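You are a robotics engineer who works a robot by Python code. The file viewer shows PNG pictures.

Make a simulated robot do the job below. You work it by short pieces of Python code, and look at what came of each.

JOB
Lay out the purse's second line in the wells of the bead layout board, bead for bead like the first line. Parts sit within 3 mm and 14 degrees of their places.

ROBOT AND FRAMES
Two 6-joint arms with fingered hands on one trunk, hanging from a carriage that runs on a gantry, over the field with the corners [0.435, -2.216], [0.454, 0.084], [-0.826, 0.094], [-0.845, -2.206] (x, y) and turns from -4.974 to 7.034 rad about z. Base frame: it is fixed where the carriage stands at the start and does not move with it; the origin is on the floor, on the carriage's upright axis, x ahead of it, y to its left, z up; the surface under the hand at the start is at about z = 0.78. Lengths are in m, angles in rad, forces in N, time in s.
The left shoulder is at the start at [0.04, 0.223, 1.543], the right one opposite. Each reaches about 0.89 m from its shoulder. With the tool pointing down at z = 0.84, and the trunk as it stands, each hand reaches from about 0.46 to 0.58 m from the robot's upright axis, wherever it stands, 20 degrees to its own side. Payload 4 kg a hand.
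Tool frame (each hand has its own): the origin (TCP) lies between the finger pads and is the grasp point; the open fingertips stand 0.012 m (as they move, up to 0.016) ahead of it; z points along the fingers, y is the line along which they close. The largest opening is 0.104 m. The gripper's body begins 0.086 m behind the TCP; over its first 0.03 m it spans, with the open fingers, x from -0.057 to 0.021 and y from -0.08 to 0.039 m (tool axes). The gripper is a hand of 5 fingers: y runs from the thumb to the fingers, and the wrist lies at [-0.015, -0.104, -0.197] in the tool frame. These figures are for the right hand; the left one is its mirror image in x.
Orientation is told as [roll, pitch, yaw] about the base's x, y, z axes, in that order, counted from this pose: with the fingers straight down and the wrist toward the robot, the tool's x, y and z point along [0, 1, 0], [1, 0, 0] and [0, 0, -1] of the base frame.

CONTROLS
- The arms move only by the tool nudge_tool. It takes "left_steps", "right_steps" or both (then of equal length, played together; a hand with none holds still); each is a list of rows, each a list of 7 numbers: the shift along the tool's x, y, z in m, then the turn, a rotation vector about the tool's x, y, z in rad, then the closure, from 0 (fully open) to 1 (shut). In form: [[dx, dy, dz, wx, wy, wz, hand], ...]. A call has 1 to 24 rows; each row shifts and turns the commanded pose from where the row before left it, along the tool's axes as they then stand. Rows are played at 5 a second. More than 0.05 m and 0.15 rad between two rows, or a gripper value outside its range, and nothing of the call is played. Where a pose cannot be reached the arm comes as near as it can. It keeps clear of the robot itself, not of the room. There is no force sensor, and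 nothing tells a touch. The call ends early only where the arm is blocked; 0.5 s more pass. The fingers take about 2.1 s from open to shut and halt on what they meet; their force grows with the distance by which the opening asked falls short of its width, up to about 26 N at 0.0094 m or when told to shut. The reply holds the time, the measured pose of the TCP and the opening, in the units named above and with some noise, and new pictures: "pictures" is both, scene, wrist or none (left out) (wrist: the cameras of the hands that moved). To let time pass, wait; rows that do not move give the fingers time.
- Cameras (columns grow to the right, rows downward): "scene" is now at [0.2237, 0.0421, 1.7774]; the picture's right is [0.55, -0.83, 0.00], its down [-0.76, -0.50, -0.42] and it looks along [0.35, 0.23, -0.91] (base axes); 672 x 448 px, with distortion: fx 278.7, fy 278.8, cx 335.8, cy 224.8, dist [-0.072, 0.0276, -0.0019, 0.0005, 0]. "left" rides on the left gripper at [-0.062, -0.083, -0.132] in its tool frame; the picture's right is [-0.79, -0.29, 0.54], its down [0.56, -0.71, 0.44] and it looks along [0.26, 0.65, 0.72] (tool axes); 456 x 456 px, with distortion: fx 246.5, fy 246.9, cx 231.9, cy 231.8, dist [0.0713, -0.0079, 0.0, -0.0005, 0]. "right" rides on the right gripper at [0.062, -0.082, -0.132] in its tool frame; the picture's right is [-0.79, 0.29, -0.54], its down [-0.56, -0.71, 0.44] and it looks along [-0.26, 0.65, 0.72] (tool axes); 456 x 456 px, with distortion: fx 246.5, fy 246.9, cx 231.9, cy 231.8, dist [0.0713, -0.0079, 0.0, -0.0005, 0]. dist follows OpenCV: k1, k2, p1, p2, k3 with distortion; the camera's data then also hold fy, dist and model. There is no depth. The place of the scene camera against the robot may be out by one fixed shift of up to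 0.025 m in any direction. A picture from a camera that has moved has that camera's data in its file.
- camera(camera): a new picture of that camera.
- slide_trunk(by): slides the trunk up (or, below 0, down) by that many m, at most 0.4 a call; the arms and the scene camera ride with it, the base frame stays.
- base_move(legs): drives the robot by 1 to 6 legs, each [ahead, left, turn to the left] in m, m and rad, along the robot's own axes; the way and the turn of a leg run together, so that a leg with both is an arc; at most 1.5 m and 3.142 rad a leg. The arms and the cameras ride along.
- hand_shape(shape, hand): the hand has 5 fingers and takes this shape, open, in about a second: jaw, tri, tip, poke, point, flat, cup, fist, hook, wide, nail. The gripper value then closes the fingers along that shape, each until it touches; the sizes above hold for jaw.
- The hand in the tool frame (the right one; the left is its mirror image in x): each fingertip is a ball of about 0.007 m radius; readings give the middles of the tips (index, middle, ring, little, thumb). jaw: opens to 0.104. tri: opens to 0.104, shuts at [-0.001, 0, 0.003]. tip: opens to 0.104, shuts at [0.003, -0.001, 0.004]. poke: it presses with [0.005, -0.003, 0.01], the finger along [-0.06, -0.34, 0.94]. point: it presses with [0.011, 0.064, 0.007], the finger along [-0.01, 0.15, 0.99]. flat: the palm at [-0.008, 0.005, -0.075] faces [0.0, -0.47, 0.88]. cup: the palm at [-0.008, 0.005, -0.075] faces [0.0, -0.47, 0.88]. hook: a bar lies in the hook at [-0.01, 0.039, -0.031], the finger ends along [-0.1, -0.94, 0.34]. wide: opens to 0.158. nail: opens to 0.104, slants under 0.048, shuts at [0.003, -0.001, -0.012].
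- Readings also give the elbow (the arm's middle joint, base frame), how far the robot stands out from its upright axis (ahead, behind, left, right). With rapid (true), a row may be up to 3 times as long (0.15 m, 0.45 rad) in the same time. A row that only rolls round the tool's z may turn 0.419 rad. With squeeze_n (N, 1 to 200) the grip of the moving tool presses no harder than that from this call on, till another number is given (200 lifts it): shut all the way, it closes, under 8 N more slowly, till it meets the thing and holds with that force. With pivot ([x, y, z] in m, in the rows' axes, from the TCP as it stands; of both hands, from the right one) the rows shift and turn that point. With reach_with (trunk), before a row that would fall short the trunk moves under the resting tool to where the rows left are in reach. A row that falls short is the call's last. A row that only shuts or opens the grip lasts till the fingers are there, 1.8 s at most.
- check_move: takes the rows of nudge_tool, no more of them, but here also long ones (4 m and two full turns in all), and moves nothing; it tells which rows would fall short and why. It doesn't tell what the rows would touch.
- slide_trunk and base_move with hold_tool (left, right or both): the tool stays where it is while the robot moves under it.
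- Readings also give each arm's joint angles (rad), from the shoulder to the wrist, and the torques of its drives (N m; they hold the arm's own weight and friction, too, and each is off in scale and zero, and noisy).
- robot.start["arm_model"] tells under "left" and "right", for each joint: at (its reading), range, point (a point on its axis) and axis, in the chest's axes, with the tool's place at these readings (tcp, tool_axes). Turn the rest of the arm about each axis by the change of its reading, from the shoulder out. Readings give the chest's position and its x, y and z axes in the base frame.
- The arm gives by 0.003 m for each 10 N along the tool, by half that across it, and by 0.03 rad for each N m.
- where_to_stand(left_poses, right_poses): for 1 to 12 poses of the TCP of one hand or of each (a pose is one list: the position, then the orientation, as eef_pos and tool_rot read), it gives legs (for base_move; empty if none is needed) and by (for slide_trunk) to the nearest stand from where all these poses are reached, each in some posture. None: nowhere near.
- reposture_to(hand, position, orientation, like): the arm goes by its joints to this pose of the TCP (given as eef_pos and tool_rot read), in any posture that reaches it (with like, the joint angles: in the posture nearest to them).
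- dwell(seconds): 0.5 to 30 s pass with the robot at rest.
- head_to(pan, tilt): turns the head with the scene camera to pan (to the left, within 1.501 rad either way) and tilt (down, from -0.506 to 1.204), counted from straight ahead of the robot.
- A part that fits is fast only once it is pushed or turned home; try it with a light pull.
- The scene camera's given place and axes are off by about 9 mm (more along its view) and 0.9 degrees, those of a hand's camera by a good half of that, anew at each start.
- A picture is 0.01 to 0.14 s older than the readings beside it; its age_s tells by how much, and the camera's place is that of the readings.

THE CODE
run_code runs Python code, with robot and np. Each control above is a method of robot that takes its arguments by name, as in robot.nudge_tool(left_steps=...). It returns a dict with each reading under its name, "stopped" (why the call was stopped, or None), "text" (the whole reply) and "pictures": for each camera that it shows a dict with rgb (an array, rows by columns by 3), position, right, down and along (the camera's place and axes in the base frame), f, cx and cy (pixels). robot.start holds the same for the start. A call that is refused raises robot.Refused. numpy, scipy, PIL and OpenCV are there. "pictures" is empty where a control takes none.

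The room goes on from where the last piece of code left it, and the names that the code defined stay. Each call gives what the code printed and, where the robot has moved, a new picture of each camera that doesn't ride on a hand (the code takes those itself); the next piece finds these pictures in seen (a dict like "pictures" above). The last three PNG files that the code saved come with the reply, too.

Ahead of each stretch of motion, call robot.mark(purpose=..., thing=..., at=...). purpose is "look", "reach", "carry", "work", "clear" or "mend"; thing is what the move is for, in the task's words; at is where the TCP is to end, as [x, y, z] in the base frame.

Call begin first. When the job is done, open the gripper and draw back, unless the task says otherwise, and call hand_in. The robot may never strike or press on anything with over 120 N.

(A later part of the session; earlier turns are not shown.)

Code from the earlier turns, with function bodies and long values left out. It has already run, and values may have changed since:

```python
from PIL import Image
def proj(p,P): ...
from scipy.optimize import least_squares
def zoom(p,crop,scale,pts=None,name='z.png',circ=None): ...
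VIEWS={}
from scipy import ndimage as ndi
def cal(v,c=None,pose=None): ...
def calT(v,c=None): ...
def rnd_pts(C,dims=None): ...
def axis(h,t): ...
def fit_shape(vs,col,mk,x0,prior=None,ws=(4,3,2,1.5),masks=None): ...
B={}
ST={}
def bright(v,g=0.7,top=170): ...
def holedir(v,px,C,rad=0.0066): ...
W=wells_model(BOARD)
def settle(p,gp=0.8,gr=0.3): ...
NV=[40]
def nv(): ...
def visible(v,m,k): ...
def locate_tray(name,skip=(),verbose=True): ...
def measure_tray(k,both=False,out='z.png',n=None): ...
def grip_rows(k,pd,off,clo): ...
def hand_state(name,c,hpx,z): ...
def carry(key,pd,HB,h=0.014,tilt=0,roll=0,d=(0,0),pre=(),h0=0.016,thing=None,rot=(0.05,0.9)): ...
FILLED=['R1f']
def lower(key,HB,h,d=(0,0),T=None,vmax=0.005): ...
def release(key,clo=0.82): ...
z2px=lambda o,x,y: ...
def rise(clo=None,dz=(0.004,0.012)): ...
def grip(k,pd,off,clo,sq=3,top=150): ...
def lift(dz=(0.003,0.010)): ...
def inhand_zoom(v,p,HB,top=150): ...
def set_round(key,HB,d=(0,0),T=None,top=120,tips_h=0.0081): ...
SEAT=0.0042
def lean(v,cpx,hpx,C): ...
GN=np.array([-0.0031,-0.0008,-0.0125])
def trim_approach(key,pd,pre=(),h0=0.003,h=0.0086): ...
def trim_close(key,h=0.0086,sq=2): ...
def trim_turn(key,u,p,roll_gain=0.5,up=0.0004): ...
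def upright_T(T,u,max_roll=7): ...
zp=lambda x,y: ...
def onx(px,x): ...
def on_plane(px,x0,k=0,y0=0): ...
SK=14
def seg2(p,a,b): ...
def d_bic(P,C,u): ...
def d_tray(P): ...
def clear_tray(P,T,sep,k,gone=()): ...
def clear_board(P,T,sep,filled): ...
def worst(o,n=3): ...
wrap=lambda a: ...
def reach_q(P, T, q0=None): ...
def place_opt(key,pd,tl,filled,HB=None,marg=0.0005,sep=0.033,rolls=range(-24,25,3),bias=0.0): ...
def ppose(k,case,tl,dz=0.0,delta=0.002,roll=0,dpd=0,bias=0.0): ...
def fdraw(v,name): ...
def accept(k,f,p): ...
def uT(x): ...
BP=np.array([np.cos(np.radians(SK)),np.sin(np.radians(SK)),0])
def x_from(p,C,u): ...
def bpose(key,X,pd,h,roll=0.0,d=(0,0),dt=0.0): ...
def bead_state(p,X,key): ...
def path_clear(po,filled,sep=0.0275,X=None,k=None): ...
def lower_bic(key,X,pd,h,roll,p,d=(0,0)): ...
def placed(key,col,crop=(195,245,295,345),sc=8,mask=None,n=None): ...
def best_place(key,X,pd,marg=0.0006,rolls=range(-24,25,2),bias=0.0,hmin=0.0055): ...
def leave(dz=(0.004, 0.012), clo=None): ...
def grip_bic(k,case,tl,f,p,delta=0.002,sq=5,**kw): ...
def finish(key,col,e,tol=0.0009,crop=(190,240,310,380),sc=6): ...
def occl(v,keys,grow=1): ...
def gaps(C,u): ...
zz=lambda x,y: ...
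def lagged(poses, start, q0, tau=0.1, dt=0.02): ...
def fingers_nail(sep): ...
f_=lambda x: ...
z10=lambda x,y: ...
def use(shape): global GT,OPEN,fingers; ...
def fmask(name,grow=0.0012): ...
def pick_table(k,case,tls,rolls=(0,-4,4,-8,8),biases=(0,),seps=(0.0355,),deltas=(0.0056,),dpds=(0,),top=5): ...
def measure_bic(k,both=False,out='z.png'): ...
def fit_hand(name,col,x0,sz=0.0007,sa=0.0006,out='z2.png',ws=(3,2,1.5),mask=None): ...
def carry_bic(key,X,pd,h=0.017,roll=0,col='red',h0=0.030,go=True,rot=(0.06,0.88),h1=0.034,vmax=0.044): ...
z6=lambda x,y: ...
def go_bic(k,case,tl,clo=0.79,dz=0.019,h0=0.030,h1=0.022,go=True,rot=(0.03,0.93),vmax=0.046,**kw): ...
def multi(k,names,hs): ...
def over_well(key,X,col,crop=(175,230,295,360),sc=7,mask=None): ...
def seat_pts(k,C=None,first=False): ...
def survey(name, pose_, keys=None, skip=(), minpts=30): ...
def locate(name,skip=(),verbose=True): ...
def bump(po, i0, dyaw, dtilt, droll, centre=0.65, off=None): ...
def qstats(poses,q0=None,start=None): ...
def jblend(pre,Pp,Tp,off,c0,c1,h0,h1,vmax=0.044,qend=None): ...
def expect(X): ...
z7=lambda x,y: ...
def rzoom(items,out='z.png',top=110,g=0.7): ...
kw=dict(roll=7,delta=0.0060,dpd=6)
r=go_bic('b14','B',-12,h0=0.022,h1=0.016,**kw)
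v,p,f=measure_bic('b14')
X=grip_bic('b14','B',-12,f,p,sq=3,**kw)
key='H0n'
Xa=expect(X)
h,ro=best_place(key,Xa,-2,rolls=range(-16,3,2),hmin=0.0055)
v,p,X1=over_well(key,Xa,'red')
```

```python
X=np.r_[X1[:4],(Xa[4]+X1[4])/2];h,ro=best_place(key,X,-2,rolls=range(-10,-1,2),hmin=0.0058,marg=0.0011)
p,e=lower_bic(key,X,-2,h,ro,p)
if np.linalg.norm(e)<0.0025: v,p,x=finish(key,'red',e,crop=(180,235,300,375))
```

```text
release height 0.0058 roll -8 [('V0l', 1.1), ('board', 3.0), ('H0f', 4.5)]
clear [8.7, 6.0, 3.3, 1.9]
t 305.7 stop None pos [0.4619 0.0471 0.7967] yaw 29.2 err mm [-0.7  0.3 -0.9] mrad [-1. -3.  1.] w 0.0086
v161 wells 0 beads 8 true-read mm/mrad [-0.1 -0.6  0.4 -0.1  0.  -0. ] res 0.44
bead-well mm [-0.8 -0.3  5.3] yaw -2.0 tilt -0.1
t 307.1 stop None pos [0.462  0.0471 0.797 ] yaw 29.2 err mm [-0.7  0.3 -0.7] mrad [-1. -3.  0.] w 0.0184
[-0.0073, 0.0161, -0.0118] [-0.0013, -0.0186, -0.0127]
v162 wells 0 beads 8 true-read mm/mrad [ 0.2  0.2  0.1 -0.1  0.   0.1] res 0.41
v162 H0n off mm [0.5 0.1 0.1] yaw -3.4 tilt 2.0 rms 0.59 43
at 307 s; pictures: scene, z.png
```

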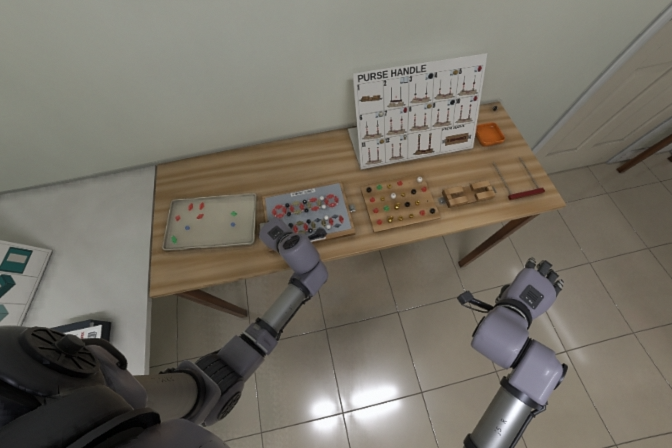

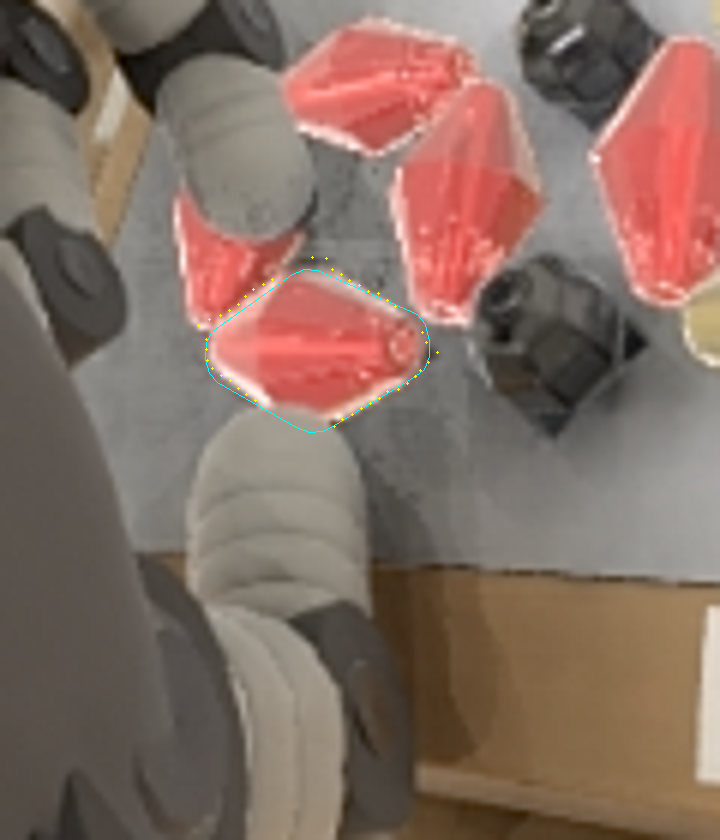

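```python
settle(p,0.5)
pick_table('b9','A',(15,),deltas=(0.006,),rolls=(0,),dpds=(0,5),top=2)
kw=dict(roll=0,delta=0.0060,dpd=5)
r=go_bic('b9','A',15,h0=0.028,h1=0.016,**kw);print(r['left_fingertips'][0],r['left_fingertips'][4])
v,p,f=measure_bic('b9')
```

```text
(4.7, 15, 0, 0, 0.006, 0, [('floor', 4.7), ('b2', 8.1), ('b3', 11.5)])
(4.7, 15, 0, 0, 0.006, 5, [('floor', 4.7), ('b2', 9.6), ('b3', 12.9)])
sim n 11 err 0.0000 maxdq 0.15 lim/det [ 0.3  33.28] True
pd 51 clear [3.7, 10.8, 16.3, 26.0, 38.4, 35.9, 35.6, 32.9, 26.8, 17.6, 15.2]
t 309.7 stop None pos [0.5938 0.3034 0.8054] yaw 64.7 err mm [-1.   0.5  0. ] mrad [ 3.  6. -0.] w 0.0208
[-0.0065, 0.0181, -0.0111] [0.0006, -0.019, -0.0131]
v163 landmarks ['b2', 'b3'] true-read [ 0.8  0.3  0.3  0.1 -0.1 -0.3] res 0.35
v163 b9 shift mm [ 0.1 -0. ] [(136, 0.59, 54)] map h 136 true-cmd [-0.1  0.8  0.3]
at 310 s; pictures: scene, z.png
```

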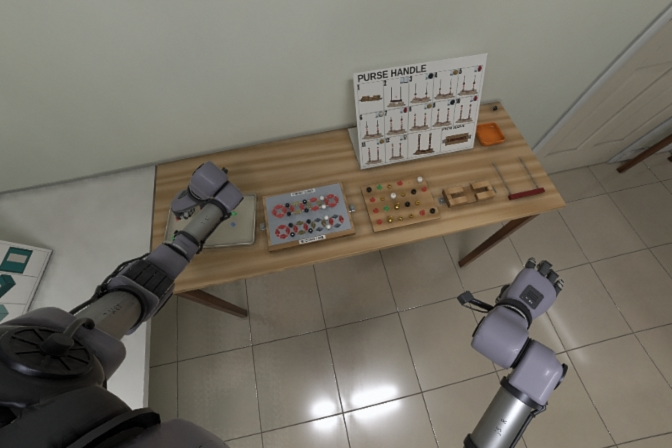

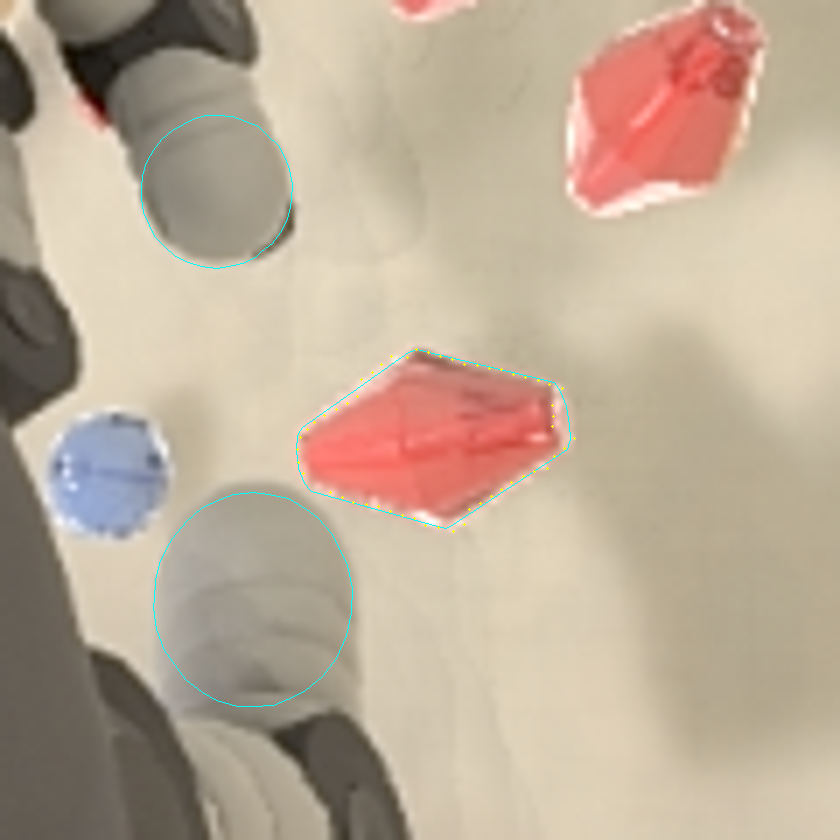

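```python
X=grip_bic('b9','A',15,f,p,sq=3,**kw)
def grip_ok(X): return 0.0045<X[2]-GN[2]<0.0076 and abs((X[:3]-GN)@BP)<0.0016 and 0.007<ST['r']['left_width']<0.014 and -4<np.degrees(X[3])-SK<20
if grip_ok(X):
    key='H2f';Xa=expect(X);h,ro=best_place(key,Xa,-2,rolls=range(-6,9,2),hmin=0.0055)
    carry_bic(key,Xa,-2,h=h+0.011,roll=ro,h0=0.032,h1=0.040)
    v,p,X1=over_well(key,Xa,'red')
```

```text
[('floor', 4.7), ('b2', 9.4), ('b3', 12.9)]
t 311.8 stop None pos [0.5944 0.3017 0.7859] yaw 64.7 err mm [-0.5 -1.2 -0.5] mrad [ 3.  2. -4.] w 0.0099
[-0.0072, 0.0097, -0.012] [0.0008, -0.014, -0.0129] [7.78, 13.11, -0.1, 3.85, -1.33, -0.43, 0.19]
v164 landmarks ['b2', 'b3'] true-read [ 0.5  0.3  0.4  0.2 -0.1  0.3] res 0.37
if unmoved [-2.7 -0.  -6.4] [4.5 6.8]
v164 in hand mm [-1.6 -0.9 -6.5] along pinch -0.5 along bead 1.5 below tips 6.0 skew 16.9 tilt 9.5 rms 0.31 34
release height 0.0080 roll 0 [('V2r', 0.7), ('FH2n', 1.1), ('FR1n', 6.1)]
sim n 15 err 0.0000 maxdq 0.12 lim/det [ 0.32 33.45] True
bead heights [-3, 4, 12, 21, 30, 37, 43, 46, 49, 50, 49, 46, 38, 27, 19] clear [7.5, 14.5, 22.1, 29.4, 40.2, 38.0, 38.7, 46.0, 44.4, 33.7, 33.5, 30.8, 25.9, 17.8, 10.7]
t 315.7 stop None pos [ 0.4943 -0.0677  0.8088] yaw 28.9 err mm [ 0.1  0.3 -1.3] mrad [-0.  6.  5.] w 0.0092
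v165 wells 2 beads 5 true-read mm/mrad [ 0.5 -0.9  0.7 -0.  -0.  -0.1] res 0.6
v165 in hand mm [-1.2 -0.9 -5.8] along pinch -0.5 along bead 1.8 below tips 6.7 skew 17.3 tilt 11.6 rms 0.3 34
bead-well mm [ 0.5 -0.1 19.2] yaw -2.1 tilt 2.0
true-cmd [ 0.6 -0.6 -0.6] [-0.0072, 0.0097, -0.012] [0.0008, -0.014, -0.0129]
at 316 s; pictures: scene, z2.png, z.png
```

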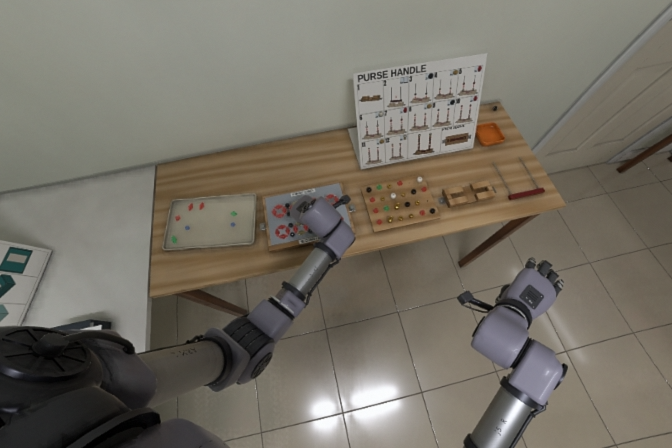

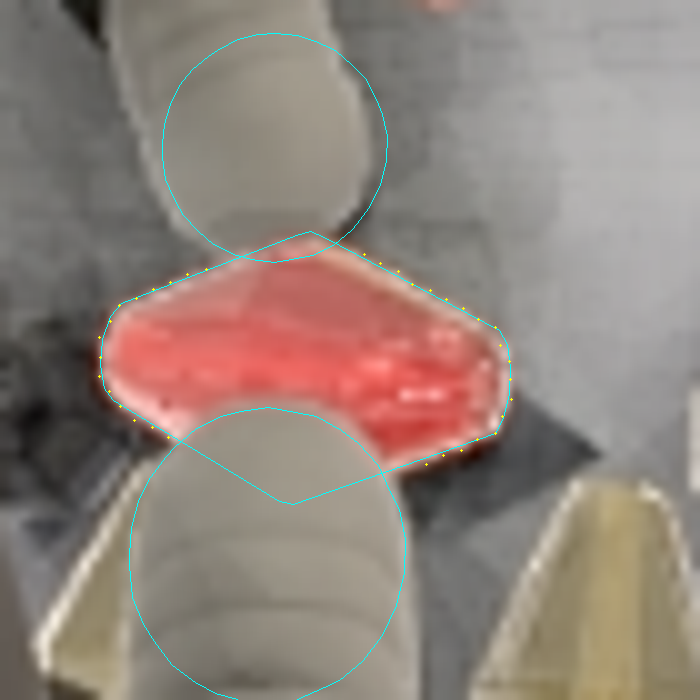

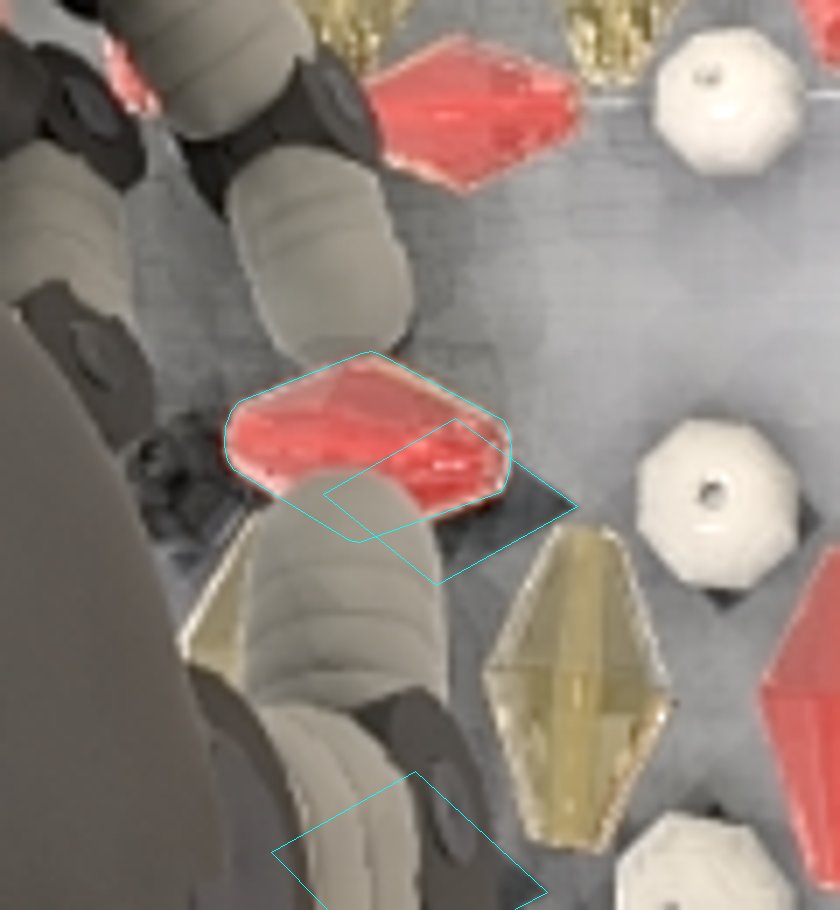

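```python
Cc=W['R2f']+[0,0,SEAT];sv=survey('v%d'%NV[0],p);print(sv['R2f'][3],z7(718,503))
lean(v,sv['R2f'][3],z7(712,492),Cc);lean(v,z7(718,503),z7(712,492),Cc)
X=np.r_[X1[:4],(Xa[4]+X1[4])/2];h,ro=best_place(key,X,-3,rolls=range(-4,5,2),hmin=0.0058,marg=0.0008)
p,e=lower_bic(key,X,-3,h,ro,p)
if np.linalg.norm(e)<0.0025: v,p,x=finish(key,'red',e,crop=(180,235,310,385))
```

```text
[276.8937 301.4327] (277.07142857142856, 301.3571428571429)
hole leans 12.0 toward -107 centre off mm [0.1 0.  0. ]
hole leans 11.3 toward -111 centre off mm [ 0.1 -0.1  0. ]
release height 0.0093 roll 0 [('FH2n', 0.9), ('V2r', 1.1), ('FV2l', 6.3)]
clear [7.6, 4.2, 2.3]
t 316.7 stop None pos [ 0.4947 -0.0682  0.7995] yaw 27.6 err mm [ 0.5  0.4 -0.1] mrad [ 1. -3. -4.] w 0.0092
v166 wells 2 beads 5 true-read mm/mrad [ 0.2  0.2  0.3 -0.  -0.   0. ] res 0.69
bead-well mm [0.7 0.6 9.5] yaw -3.3 tilt 0.1
t 317.0 stop None pos [ 0.4937 -0.0686  0.8002] yaw 27.7 err mm [0.3 0.6 0.7] mrad [-1. -1. -2.] w 0.0092
t 318.3 stop None pos [ 0.4933 -0.0677  0.7997] yaw 27.7 err mm [-0.1  1.4  0.2] mrad [ 1. -2. -2.] w 0.0188
[-0.0059, 0.016, -0.0121] [0.0006, -0.0172, -0.0137]
v167 wells 2 beads 6 true-read mm/mrad [ 0.7 -0.5  0.3  0.  -0.  -0.1] res 0.65
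v167 H2f off mm [-0.2 -0.4  0.1] yaw -0.2 tilt 4.5 rms 0.39 42
at 318 s; pictures: scene, z.png
```

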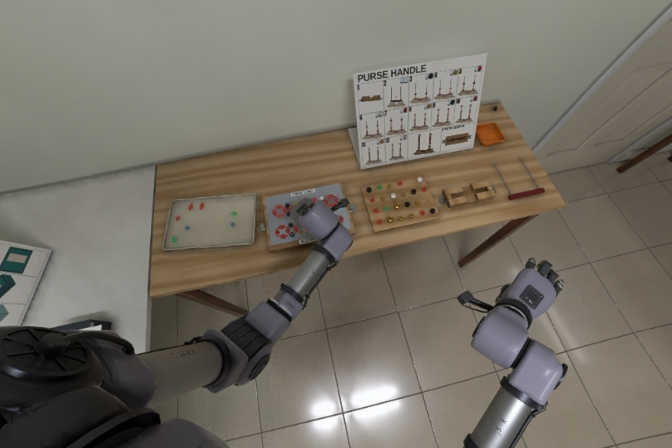

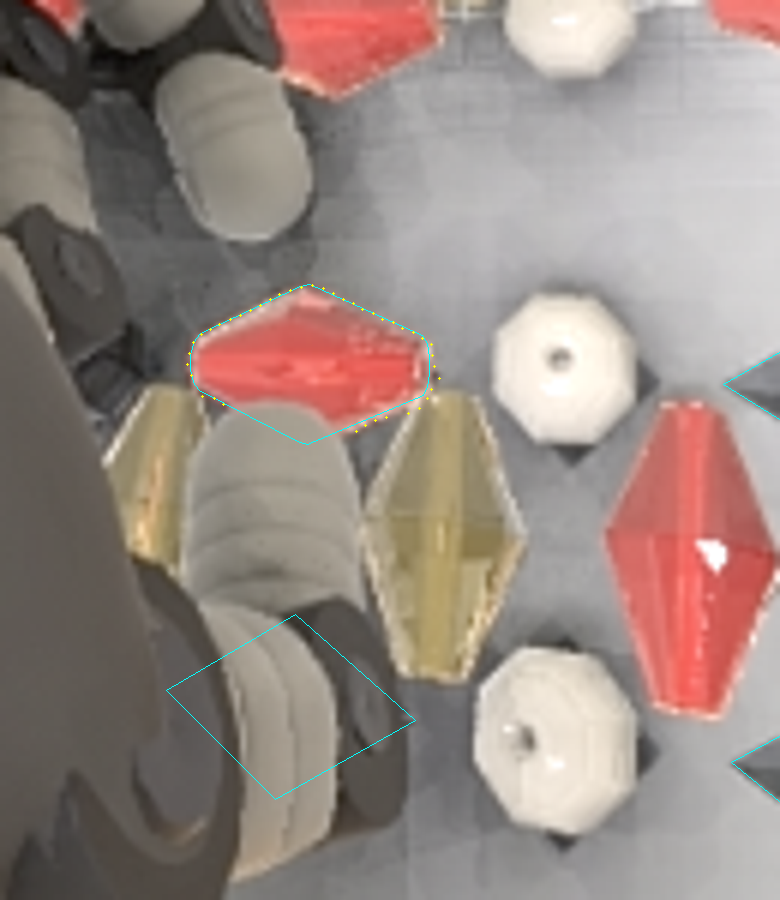

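```python
z6=lambda x,y:(180+x/6-.5,235+y/6-.5)
lean(v,z6(565,368),z6(560,358),W['R2f']+[0,0,SEAT]);lean(v,z6(556,741),z6(519,739),W['R2n']+[0,0,SEAT])
settle(p,0.5)
pick_table('b2','B',(-12,),deltas=(0.006,),rolls=(0,3),dpds=(0,5),top=4)
kw=dict(roll=1,delta=0.0060,dpd=3)
r=go_bic('b2','B',-12,h0=0.034,h1=0.020,**kw);print(r['left_fingertips'][0],r['left_fingertips'][4])
v,p,f=measure_bic('b2')
```

```text
hole leans 11.9 toward -117 centre off mm [0.1 0.  0. ]
hole leans 13.5 toward 102 centre off mm [-0.3 -0.2 -0.1]
(4.6, -12, 0, 0, 0.006, 0, [('floor', 4.6), ('b3', 5.3), ('rim', 8.3)])
(3.8, -12, 0, 0, 0.006, 5, [('b3', 3.8), ('floor', 4.6), ('b8', 7.5)])
(3.6, -12, 3, 0, 0.006, 0, [('floor', 3.6), ('b3', 6.4), ('rim', 7.4)])
(3.6, -12, 3, 0, 0.006, 5, [('floor', 3.6), ('b3', 5.0), ('b8', 6.5)])
sim n 15 err 0.0000 maxdq 0.11 lim/det [ 0.34 25.97] True
pd 57 clear [4.0, 10.9, 18.4, 23.3, 25.8, 28.8, 32.9, 43.7, 42.0, 37.1, 43.6, 26.3, 20.9, 17.3, 14.6]
t 321.7 stop None pos [0.6393 0.3321 0.8032] yaw 70.9 err mm [-0.6  0.  -0.5] mrad [-7.  1.  2.] w 0.021
[-0.0074, 0.017, -0.0121] [0.0001, -0.0189, -0.0127]
v168 landmarks ['b3'] true-read [ 0.6  0.8  0.1  0.  -0.   0.1] res 0.07
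v168 b2 shift mm [ 0.  -0.4] [(325, 0.34, 40)] map h 324 true-cmd [ 0.1  0.9 -0.5]
at 322 s; pictures: scene, z.png
```

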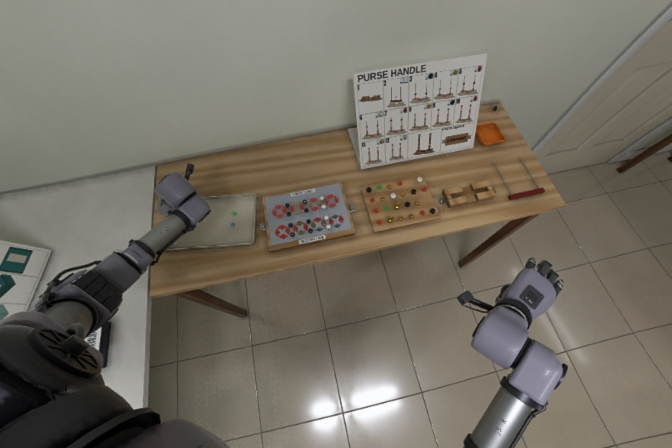

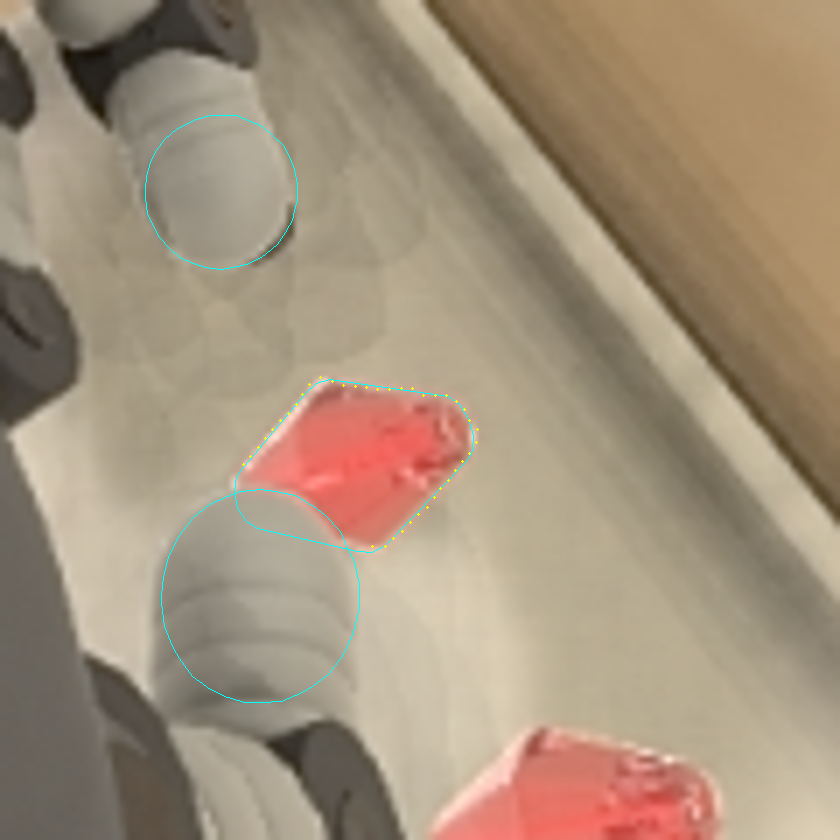

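```python
X=grip_bic('b2','B',-12,f,p,sq=3,**kw)
if grip_ok(X):
    key='H2n';Xa=expect(X);h,ro=best_place(key,Xa,-2,rolls=range(-14,3,2),hmin=0.0055,marg=0.001)
    carry_bic(key,Xa,-2,h=h+0.012,roll=ro,h0=0.032,h1=0.040)
    v,p,X1=over_well(key,Xa,'red')
```

```text
[('b3', 4.0), ('floor', 4.2), ('b8', 7.4)]
t 323.8 stop None pos [0.6399 0.3308 0.786 ] yaw 71.5 err mm [ 0.  -0.9  1.3] mrad [ 3. -2. -7.] w 0.0094
[-0.0066, 0.0094, -0.0125] [0.0003, -0.0131, -0.0124] [4.11, 14.69, 0.19, 3.12, -1.01, -0.14, 0.08]
no landmarks
if unmoved [-2.6  0.2 -5.4] [  2.8 -10. ]
v169 in hand mm [-2.5 -1.5 -5.3] along pinch -0.8 along bead 0.5 below tips 7.2 skew 8.0 tilt -7.3 rms 0.34 30
release height 0.0055 roll -6 [('H2f', 1.7), ('V2l', 2.2), ('board', 3.2)]
sim n 16 err 0.0000 maxdq 0.14 lim/det [ 0.2  26.63] True
bead heights [-3, 4, 11, 20, 28, 35, 40, 44, 47, 48, 49, 47, 43, 35, 25, 17] clear [7.5, 12.8, 16.7, 19.1, 24.6, 42.0, 37.5, 41.2, 45.5, 43.9, 34.8, 34.0, 30.8, 24.7, 17.2, 11.5]
t 327.5 stop None pos [ 0.4627 -0.0658  0.8089] yaw 22.9 err mm [-0.2 -0.2 -0.5] mrad [-0.  0. -3.] w 0.0088
v170 wells 2 beads 6 true-read mm/mrad [-0.1 -0.5 -0.5  0.1  0.1 -0.1] res 0.48
v170 in hand mm [-3.1 -2.6 -4.6] along pinch -1.8 along bead -0.4 below tips 7.9 skew 14.2 tilt -0.1 rms 0.37 28
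bead-well mm [-1.1 -1.7 16. ] yaw -4.6 tilt 7.5
true-cmd [-0.4 -0.7 -1. ] [-0.0074, 0.0091, -0.0118] [-0.0011, -0.0139, -0.0133]
at 327 s; pictures: scene, z2.png, z.png
```

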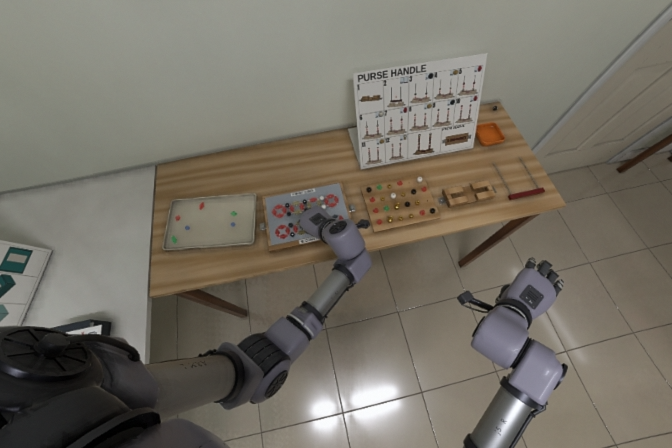

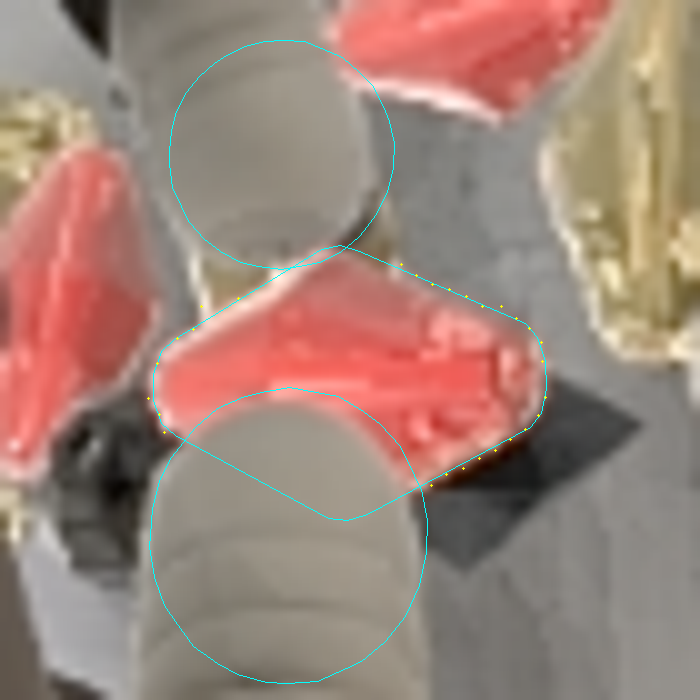

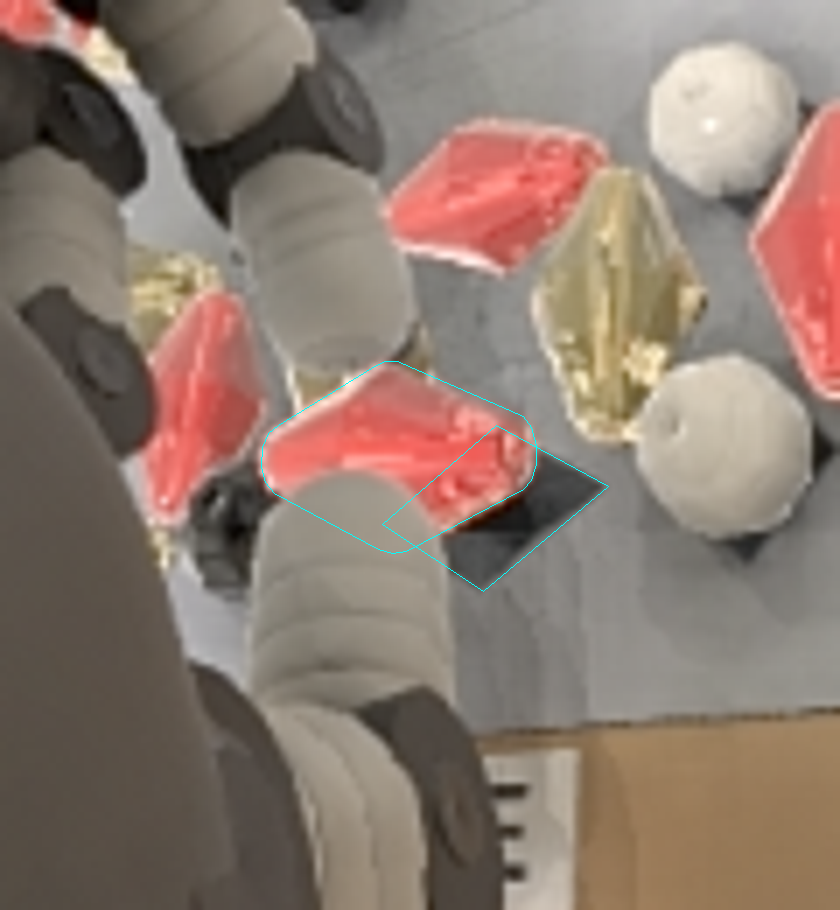

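```python
X=np.r_[X1[:3]+(X1[:3]-calT(VIEWS['v170'])['position'])*0.003,X1[3],(Xa[4]+X1[4])/2];h,ro=best_place(key,X,-2,rolls=range(-12,-3,2),hmin=0.0058,marg=0.0011)
p,e=lower_bic(key,X,-2,h,ro,p)
if np.linalg.norm(e)<0.0025: v,p,x=finish(key,'red',e,crop=(180,235,310,385))
```

```text
release height 0.0058 roll -6 [('V2l', 1.2), ('H2f', 3.3), ('board', 4.7)]
clear [8.4, 4.0, 1.9]
t 328.3 stop None pos [ 0.4635 -0.0649  0.7982] yaw 26.3 err mm [ 0.1  0.2 -0. ] mrad [ 2.  1. -1.] w 0.0088
v171 wells 2 beads 5 true-read mm/mrad [ 0.4 -0.3  0.9  0.  -0.  -0. ] res 0.51
bead-well mm [ 0.6 -0.1  6.7] yaw -2.1 tilt 0.1
t 329.6 stop None pos [ 0.4634 -0.0648  0.7982] yaw 26.3 err mm [ 0.1  0.3 -0. ] mrad [ 2.  1. -2.] w 0.0189
[-0.0066, 0.0155, -0.0121] [0.0004, -0.018, -0.013]
v172 wells 2 beads 5 true-read mm/mrad [ 0.3 -0.5  0.3  0.   0.  -0. ] res 0.47
v172 H2n off mm [-0.1 -0.   0.1] yaw -0.5 tilt 6.0 rms 0.48 37
at 330 s; pictures: scene, z.png
```

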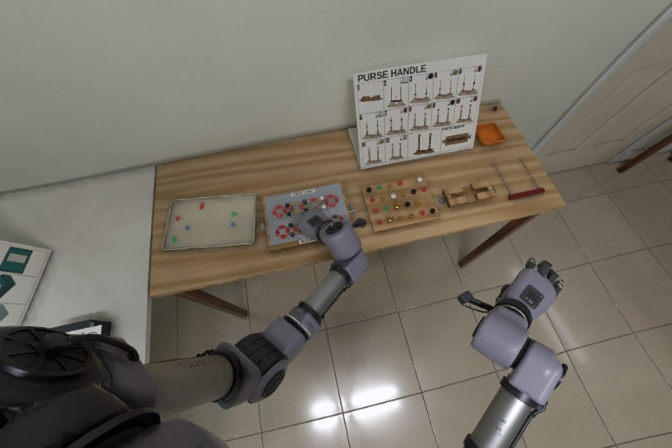

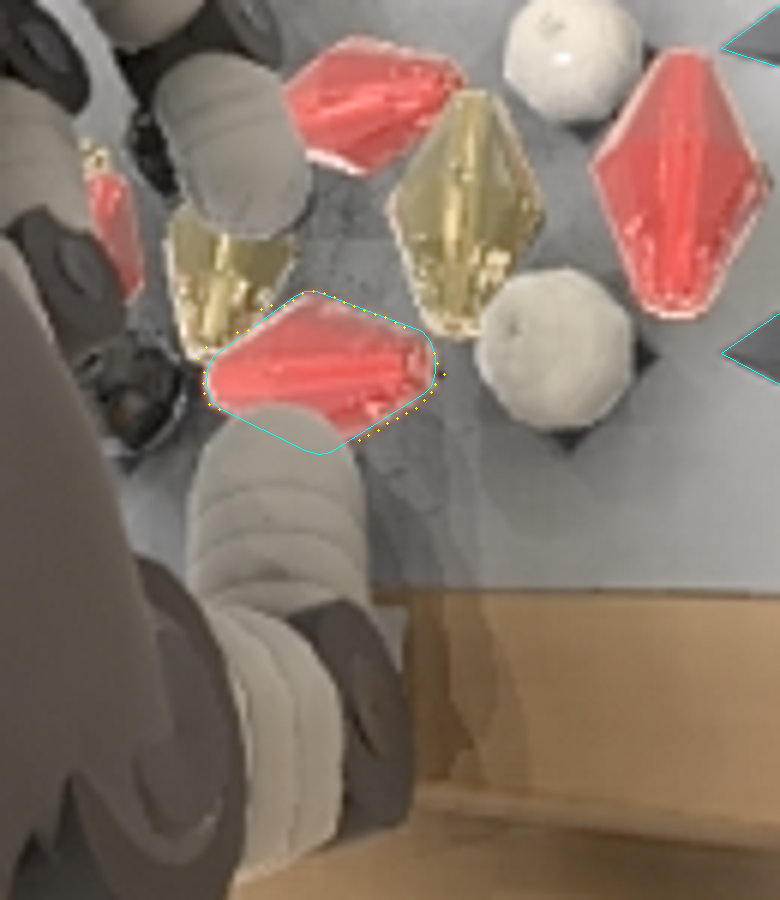

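```python
def hole_obs(k,names,u0):
    out=[];ims=[]
    for nm in names:
        pp=VIEWS[nm].get('pose') or locate(nm,FILLED,False);vv=cal(VIEWS[nm],None,pp);C=W[k]+[0,0,SEAT];fm=fmask(nm);c0=proj(vv,C)[0]
        if not(20<c0[0]<436 and 20<c0[1]<436): continue
        f=fit_shape([vv],'white',lambda x:rnd_pts(np.r_[x,C[2]]),C[:2],ws=(3,2,2),masks=[fm])
        if f[2]<44 or f[1]>0.8: continue
        Cc=np.r_[f[0],C[2]];hp=proj(vv,Cc+0.0066*u0)[0];g=np.asarray(vv['rgb'],float).mean(2);d=ndi.grey_closing(g,size=(7,7))-g
        yy,xx=np.mgrid[:456,:456]
        for it in range(3):
            w=np.where(np.hypot(xx-hp[0],yy-hp[1])<3.2,d,0);w=np.maximum(w-0.25*w.max(),0);hp=np.array([(w*xx).sum(),(w*yy).sum()])/w.sum()
        u,a,az=holedir(vv,hp,Cc,0.0066);vd=vv['position']-Cc;vd/=np.linalg.norm(vd);out.append((vv,Cc,hp,vd));print(nm,'lean',a,'az',az,'view zenith %.0f az %.0f'%(np.degrees(np.arccos(vd[2])),np.degrees(np.arctan2(vd[1],vd[0]))),'contrast',round(d[int(hp[1]+.5),int(hp[0]+.5)]))
        c=c0.astype(int);ims.append(zoom(bright(vv,1.3,230),(c[0]-18,c[1]-18,c[0]+18,c[1]+18),8,[hp,proj(vv,Cc)[0]],name=None))
    f=lambda x:np.concatenate([proj(o[0],o[1]+x)[0]-o[2] for o in out]);s_=least_squares(f,0.0066*u0,x_scale=1e-3,loss='soft_l1',f_scale=0.4);x=s_.x
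    print(k,'joint: radius %.1f lean %.1f az %.0f res %.2f'%(np.linalg.norm(x)*1000,np.degrees(np.arccos(x[2]/np.linalg.norm(x))),np.degrees(np.arctan2(x[1],x[0])),s_.fun.std()))
    while len(ims)%5: ims.append(np.zeros_like(ims[0]))
    return np.vstack([np.hstack(ims[i:i+5]) for i in range(0,len(ims),5)])
names=['v%d'%i for i in(124,125,126,130,131,132,135,136,137,140,142,150,152,165,166,167,170,171,172)]
Image.fromarray(hole_obs('R2n',names,axis(np.radians(120),np.radians(78)))).save('z.png')
Image.fromarray(hole_obs('R2f',names,axis(np.radians(-115),np.radians(78)))).save('z2.png')
```

```text
v124 lean 16.7 az 147 view zenith 34 az 152 contrast 93
v125 lean 16.8 az 147 view zenith 34 az 152 contrast 94
v126 lean 16.0 az 134 view zenith 45 az 121 contrast 81
v130 lean 14.2 az 128 view zenith 27 az 122 contrast 130
v131 lean 12.8 az 134 view zenith 28 az 119 contrast 116
v132 lean 13.8 az 127 view zenith 28 az 120 contrast 143
v135 lean 12.7 az 143 view zenith 15 az 166 contrast 94
v136 lean 11.5 az 147 view zenith 17 az 169 contrast 95
v137 lean 12.2 az 142 view zenith 16 az 169 contrast 101
v150 lean 13.0 az 144 view zenith 34 az 151 contrast 116
v152 lean 13.1 az 143 view zenith 35 az 149 contrast 119
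v165 lean 7.7 az 136 view zenith 15 az -90 contrast 74
v166 lean 8.5 az 135 view zenith 15 az -93 contrast 88
v167 lean 7.7 az 136 view zenith 15 az -94 contrast 80
v170 lean 16.3 az 87 view zenith 37 az -127 contrast 33
v171 lean 11.5 az 100 view zenith 35 az -127 contrast 30
v172 lean 8.3 az 122 view zenith 36 az -127 contrast 37
R2n joint: radius 6.1 lean 11.1 az 134 res 0.57
v140 lean 12.6 az -126 view zenith 24 az -150 contrast 102
v142 lean 12.7 az -121 view zenith 26 az -144 contrast 84
v150 lean 13.0 az -134 view zenith 41 az 159 contrast 36
v152 lean 14.2 az -135 view zenith 43 az 157 contrast 15
v165 lean 10.8 az -111 view zenith 19 az -127 contrast 66
v166 lean 12.2 az -115 view zenith 20 az -132 contrast 66
v167 lean 13.3 az -114 view zenith 20 az -132 contrast 88
v170 lean 15.2 az -141 view zenith 44 az -140 contrast 20
v171 lean 10.1 az -120 view zenith 42 az -141 contrast 32
v172 lean 11.7 az -123 view zenith 42 az -141 contrast 29
R2f joint: radius 6.4 lean 12.1 az -120 res 0.30
at 330 s; pictures: z.png, z2.png
```

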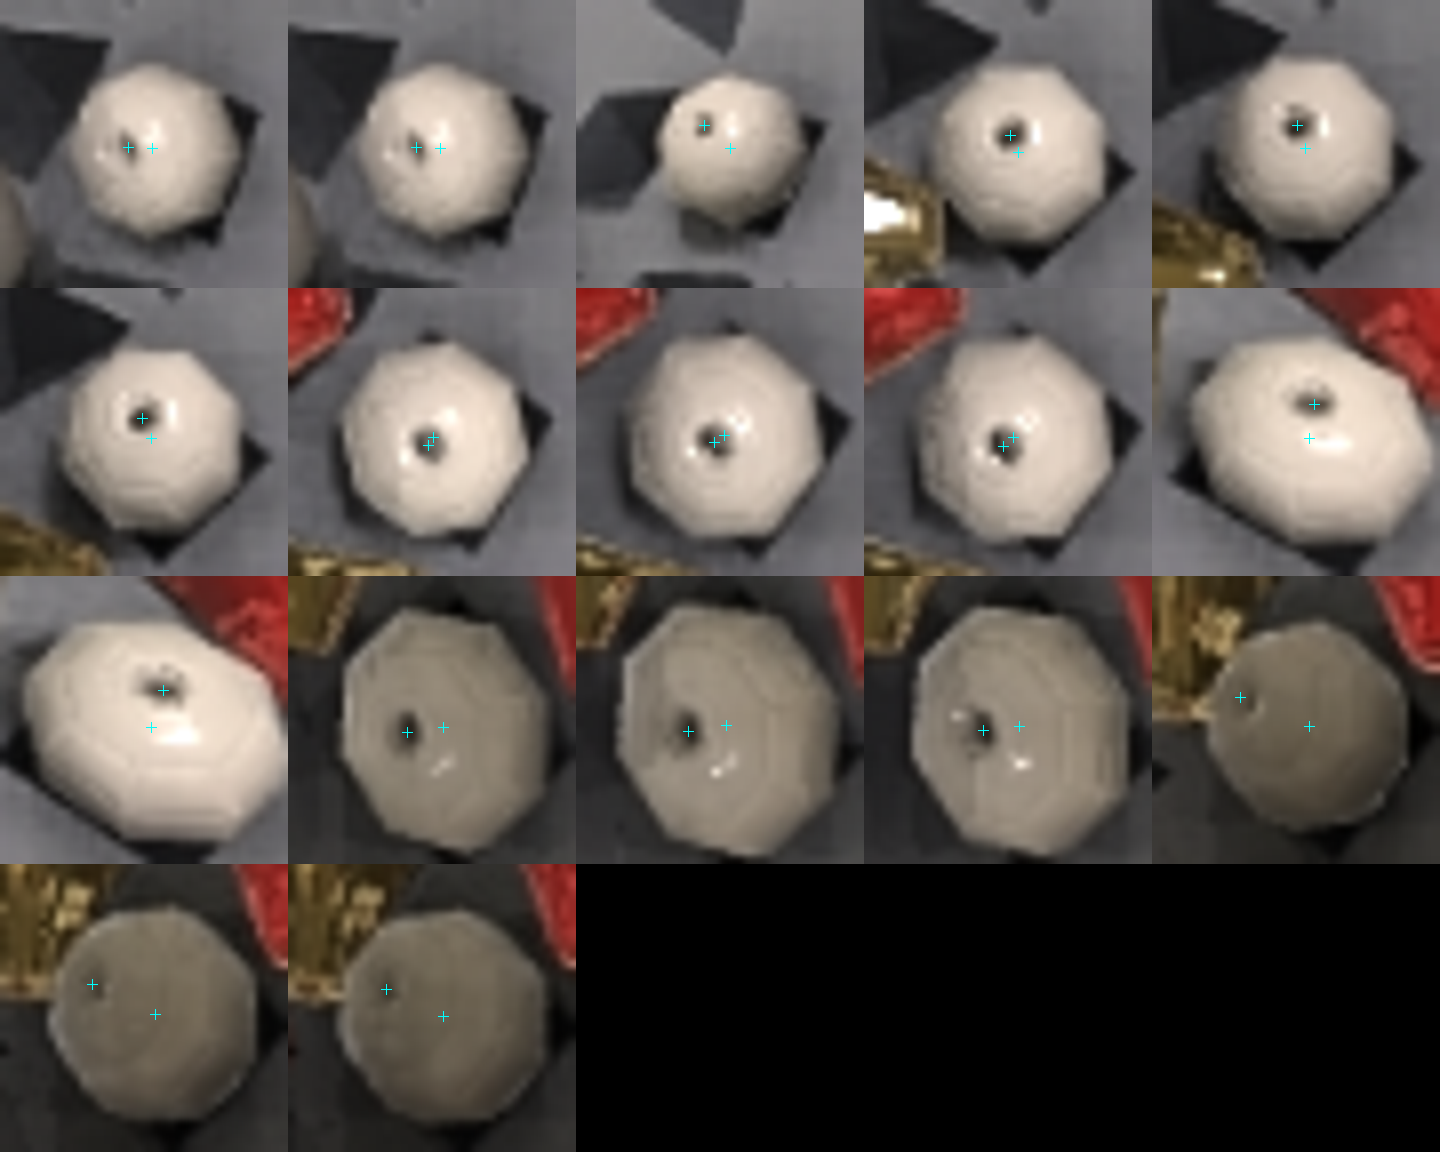

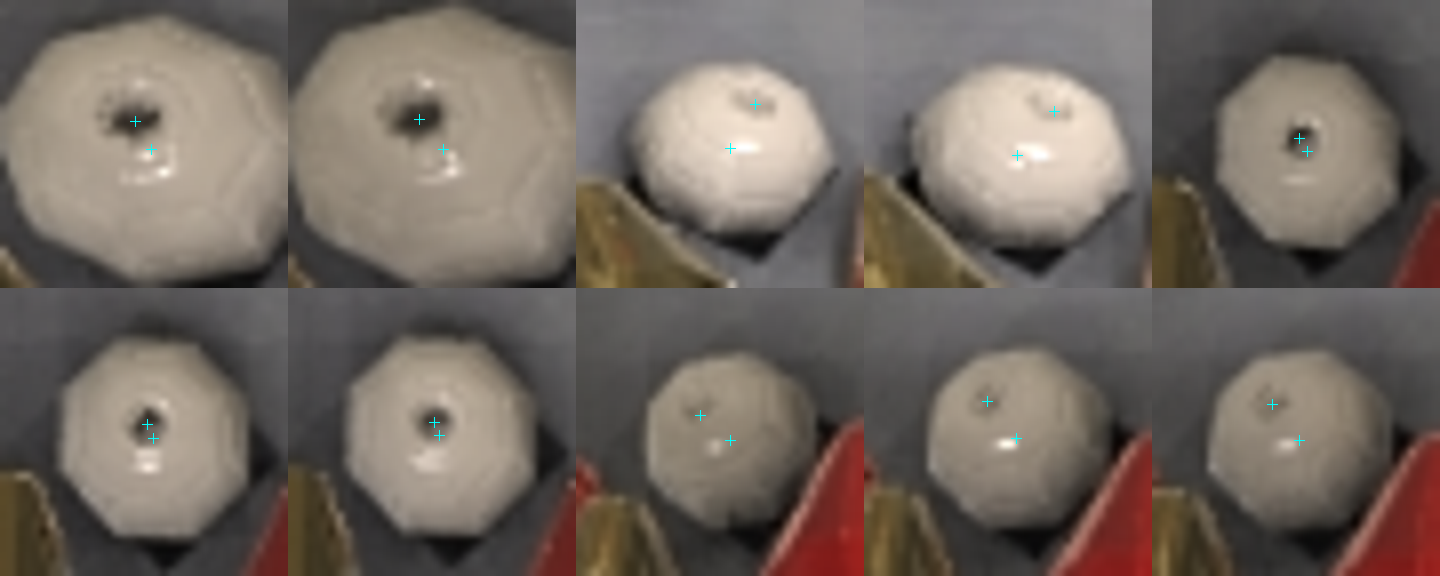

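```python
import inspect
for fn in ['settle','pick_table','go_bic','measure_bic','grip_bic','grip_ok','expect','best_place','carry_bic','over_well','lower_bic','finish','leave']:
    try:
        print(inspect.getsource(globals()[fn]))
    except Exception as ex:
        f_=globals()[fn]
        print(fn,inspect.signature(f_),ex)
```

```text
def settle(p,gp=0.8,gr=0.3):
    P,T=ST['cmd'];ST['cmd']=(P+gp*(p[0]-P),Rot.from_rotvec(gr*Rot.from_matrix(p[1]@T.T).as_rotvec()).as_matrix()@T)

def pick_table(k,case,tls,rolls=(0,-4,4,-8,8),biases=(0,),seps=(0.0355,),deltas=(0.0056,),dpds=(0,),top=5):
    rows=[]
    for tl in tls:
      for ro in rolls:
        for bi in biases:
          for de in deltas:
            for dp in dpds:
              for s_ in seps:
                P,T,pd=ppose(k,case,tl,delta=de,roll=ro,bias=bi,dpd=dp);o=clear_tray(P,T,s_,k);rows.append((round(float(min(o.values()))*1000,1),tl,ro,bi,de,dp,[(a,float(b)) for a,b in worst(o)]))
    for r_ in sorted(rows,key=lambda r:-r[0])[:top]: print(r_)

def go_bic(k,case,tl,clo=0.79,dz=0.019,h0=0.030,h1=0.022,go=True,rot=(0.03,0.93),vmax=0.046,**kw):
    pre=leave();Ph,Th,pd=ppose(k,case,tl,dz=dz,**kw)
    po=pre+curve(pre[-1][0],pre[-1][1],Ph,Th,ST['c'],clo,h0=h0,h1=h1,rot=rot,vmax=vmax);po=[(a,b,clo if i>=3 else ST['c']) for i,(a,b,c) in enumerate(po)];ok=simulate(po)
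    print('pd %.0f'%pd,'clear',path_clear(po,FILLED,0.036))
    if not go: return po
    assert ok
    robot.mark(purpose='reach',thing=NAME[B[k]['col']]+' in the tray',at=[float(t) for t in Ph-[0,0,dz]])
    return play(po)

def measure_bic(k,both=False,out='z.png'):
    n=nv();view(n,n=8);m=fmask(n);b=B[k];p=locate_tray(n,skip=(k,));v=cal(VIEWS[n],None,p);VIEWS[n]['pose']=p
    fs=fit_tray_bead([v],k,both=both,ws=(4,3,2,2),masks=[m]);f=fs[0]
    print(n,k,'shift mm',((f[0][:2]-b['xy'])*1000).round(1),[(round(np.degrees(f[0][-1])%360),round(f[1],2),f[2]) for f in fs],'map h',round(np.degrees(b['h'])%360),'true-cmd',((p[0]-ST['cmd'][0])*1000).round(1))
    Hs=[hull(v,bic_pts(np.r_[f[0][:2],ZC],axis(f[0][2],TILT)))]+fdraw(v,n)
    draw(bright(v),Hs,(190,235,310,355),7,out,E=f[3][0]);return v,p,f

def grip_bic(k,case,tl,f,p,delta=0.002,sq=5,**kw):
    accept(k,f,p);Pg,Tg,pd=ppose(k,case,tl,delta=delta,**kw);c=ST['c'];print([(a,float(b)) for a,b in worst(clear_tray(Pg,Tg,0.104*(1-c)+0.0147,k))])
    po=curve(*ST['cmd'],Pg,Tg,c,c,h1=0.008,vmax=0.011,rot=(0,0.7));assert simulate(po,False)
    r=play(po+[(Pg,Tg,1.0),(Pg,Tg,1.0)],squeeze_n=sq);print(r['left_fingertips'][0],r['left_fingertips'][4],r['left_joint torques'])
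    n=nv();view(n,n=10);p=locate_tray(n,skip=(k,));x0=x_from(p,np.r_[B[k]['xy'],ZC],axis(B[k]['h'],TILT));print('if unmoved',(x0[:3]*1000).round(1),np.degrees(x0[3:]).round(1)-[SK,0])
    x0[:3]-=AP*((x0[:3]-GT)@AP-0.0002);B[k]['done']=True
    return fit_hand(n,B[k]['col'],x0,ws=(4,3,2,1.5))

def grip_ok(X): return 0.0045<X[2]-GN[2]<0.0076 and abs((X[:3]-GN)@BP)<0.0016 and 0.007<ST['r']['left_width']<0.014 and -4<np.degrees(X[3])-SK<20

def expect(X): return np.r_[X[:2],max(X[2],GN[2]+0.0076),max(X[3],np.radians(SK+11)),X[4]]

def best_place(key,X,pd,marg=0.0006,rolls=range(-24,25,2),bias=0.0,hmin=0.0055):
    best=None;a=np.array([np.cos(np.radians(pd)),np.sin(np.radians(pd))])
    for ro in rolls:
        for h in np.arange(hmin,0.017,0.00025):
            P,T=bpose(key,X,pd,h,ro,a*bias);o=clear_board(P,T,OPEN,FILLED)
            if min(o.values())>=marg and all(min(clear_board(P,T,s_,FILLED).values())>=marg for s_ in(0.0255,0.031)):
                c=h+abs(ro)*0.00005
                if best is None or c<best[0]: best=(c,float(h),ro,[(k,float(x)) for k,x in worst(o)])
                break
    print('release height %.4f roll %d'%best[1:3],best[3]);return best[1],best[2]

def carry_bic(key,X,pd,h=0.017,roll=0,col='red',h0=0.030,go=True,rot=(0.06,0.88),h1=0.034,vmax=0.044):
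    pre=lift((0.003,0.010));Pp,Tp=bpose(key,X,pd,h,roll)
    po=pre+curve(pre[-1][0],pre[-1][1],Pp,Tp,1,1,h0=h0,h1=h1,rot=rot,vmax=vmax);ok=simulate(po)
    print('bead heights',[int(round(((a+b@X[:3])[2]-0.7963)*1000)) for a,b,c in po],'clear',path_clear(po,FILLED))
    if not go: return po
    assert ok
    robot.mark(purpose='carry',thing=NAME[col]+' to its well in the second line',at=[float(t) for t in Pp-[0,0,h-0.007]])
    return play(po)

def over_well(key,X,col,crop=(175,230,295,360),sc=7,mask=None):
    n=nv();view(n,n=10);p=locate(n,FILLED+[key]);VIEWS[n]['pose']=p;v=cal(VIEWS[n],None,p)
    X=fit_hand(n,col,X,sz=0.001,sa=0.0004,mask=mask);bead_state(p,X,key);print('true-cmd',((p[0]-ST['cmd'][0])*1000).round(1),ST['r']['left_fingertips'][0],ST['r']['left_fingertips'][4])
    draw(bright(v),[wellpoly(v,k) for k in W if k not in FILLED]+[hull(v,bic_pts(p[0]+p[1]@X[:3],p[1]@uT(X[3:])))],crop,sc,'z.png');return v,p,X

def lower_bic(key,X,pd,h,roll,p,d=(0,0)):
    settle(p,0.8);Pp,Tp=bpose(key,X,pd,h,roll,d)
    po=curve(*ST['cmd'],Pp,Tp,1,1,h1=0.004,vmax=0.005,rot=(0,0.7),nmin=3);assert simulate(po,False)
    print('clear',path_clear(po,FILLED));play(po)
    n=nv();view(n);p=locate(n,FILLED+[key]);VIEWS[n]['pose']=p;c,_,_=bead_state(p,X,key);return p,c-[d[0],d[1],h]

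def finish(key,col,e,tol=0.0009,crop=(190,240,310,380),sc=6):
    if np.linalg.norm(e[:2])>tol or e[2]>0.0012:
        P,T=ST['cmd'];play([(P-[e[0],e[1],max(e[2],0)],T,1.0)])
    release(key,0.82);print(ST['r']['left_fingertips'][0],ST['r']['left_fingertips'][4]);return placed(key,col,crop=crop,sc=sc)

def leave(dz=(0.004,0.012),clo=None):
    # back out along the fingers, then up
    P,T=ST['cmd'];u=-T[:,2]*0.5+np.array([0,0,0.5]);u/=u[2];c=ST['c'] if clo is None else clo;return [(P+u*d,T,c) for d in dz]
at 330 s; pictures: none, as the robot has not moved
```

```python
print(ST['cmd'][0],p[0],ST['c'])
settle(p,0.5)
print({k:(B[k]['xy'].round(4),round(np.degrees(B[k]['h'])%360),B[k]['col'],B[k].get('done')) for k in B})
pick_table('b8','A',(5,8,11,14),deltas=(0.006,),rolls=(0,-3,-6,-9,-12),dpds=(0,5),top=12)
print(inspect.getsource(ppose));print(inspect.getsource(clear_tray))
```

```text
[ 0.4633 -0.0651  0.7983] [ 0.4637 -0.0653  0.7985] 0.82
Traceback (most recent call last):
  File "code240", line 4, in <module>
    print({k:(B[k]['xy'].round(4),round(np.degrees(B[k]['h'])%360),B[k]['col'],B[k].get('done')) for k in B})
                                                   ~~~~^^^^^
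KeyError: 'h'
at 330 s; pictures: none, as the robot has not moved
```

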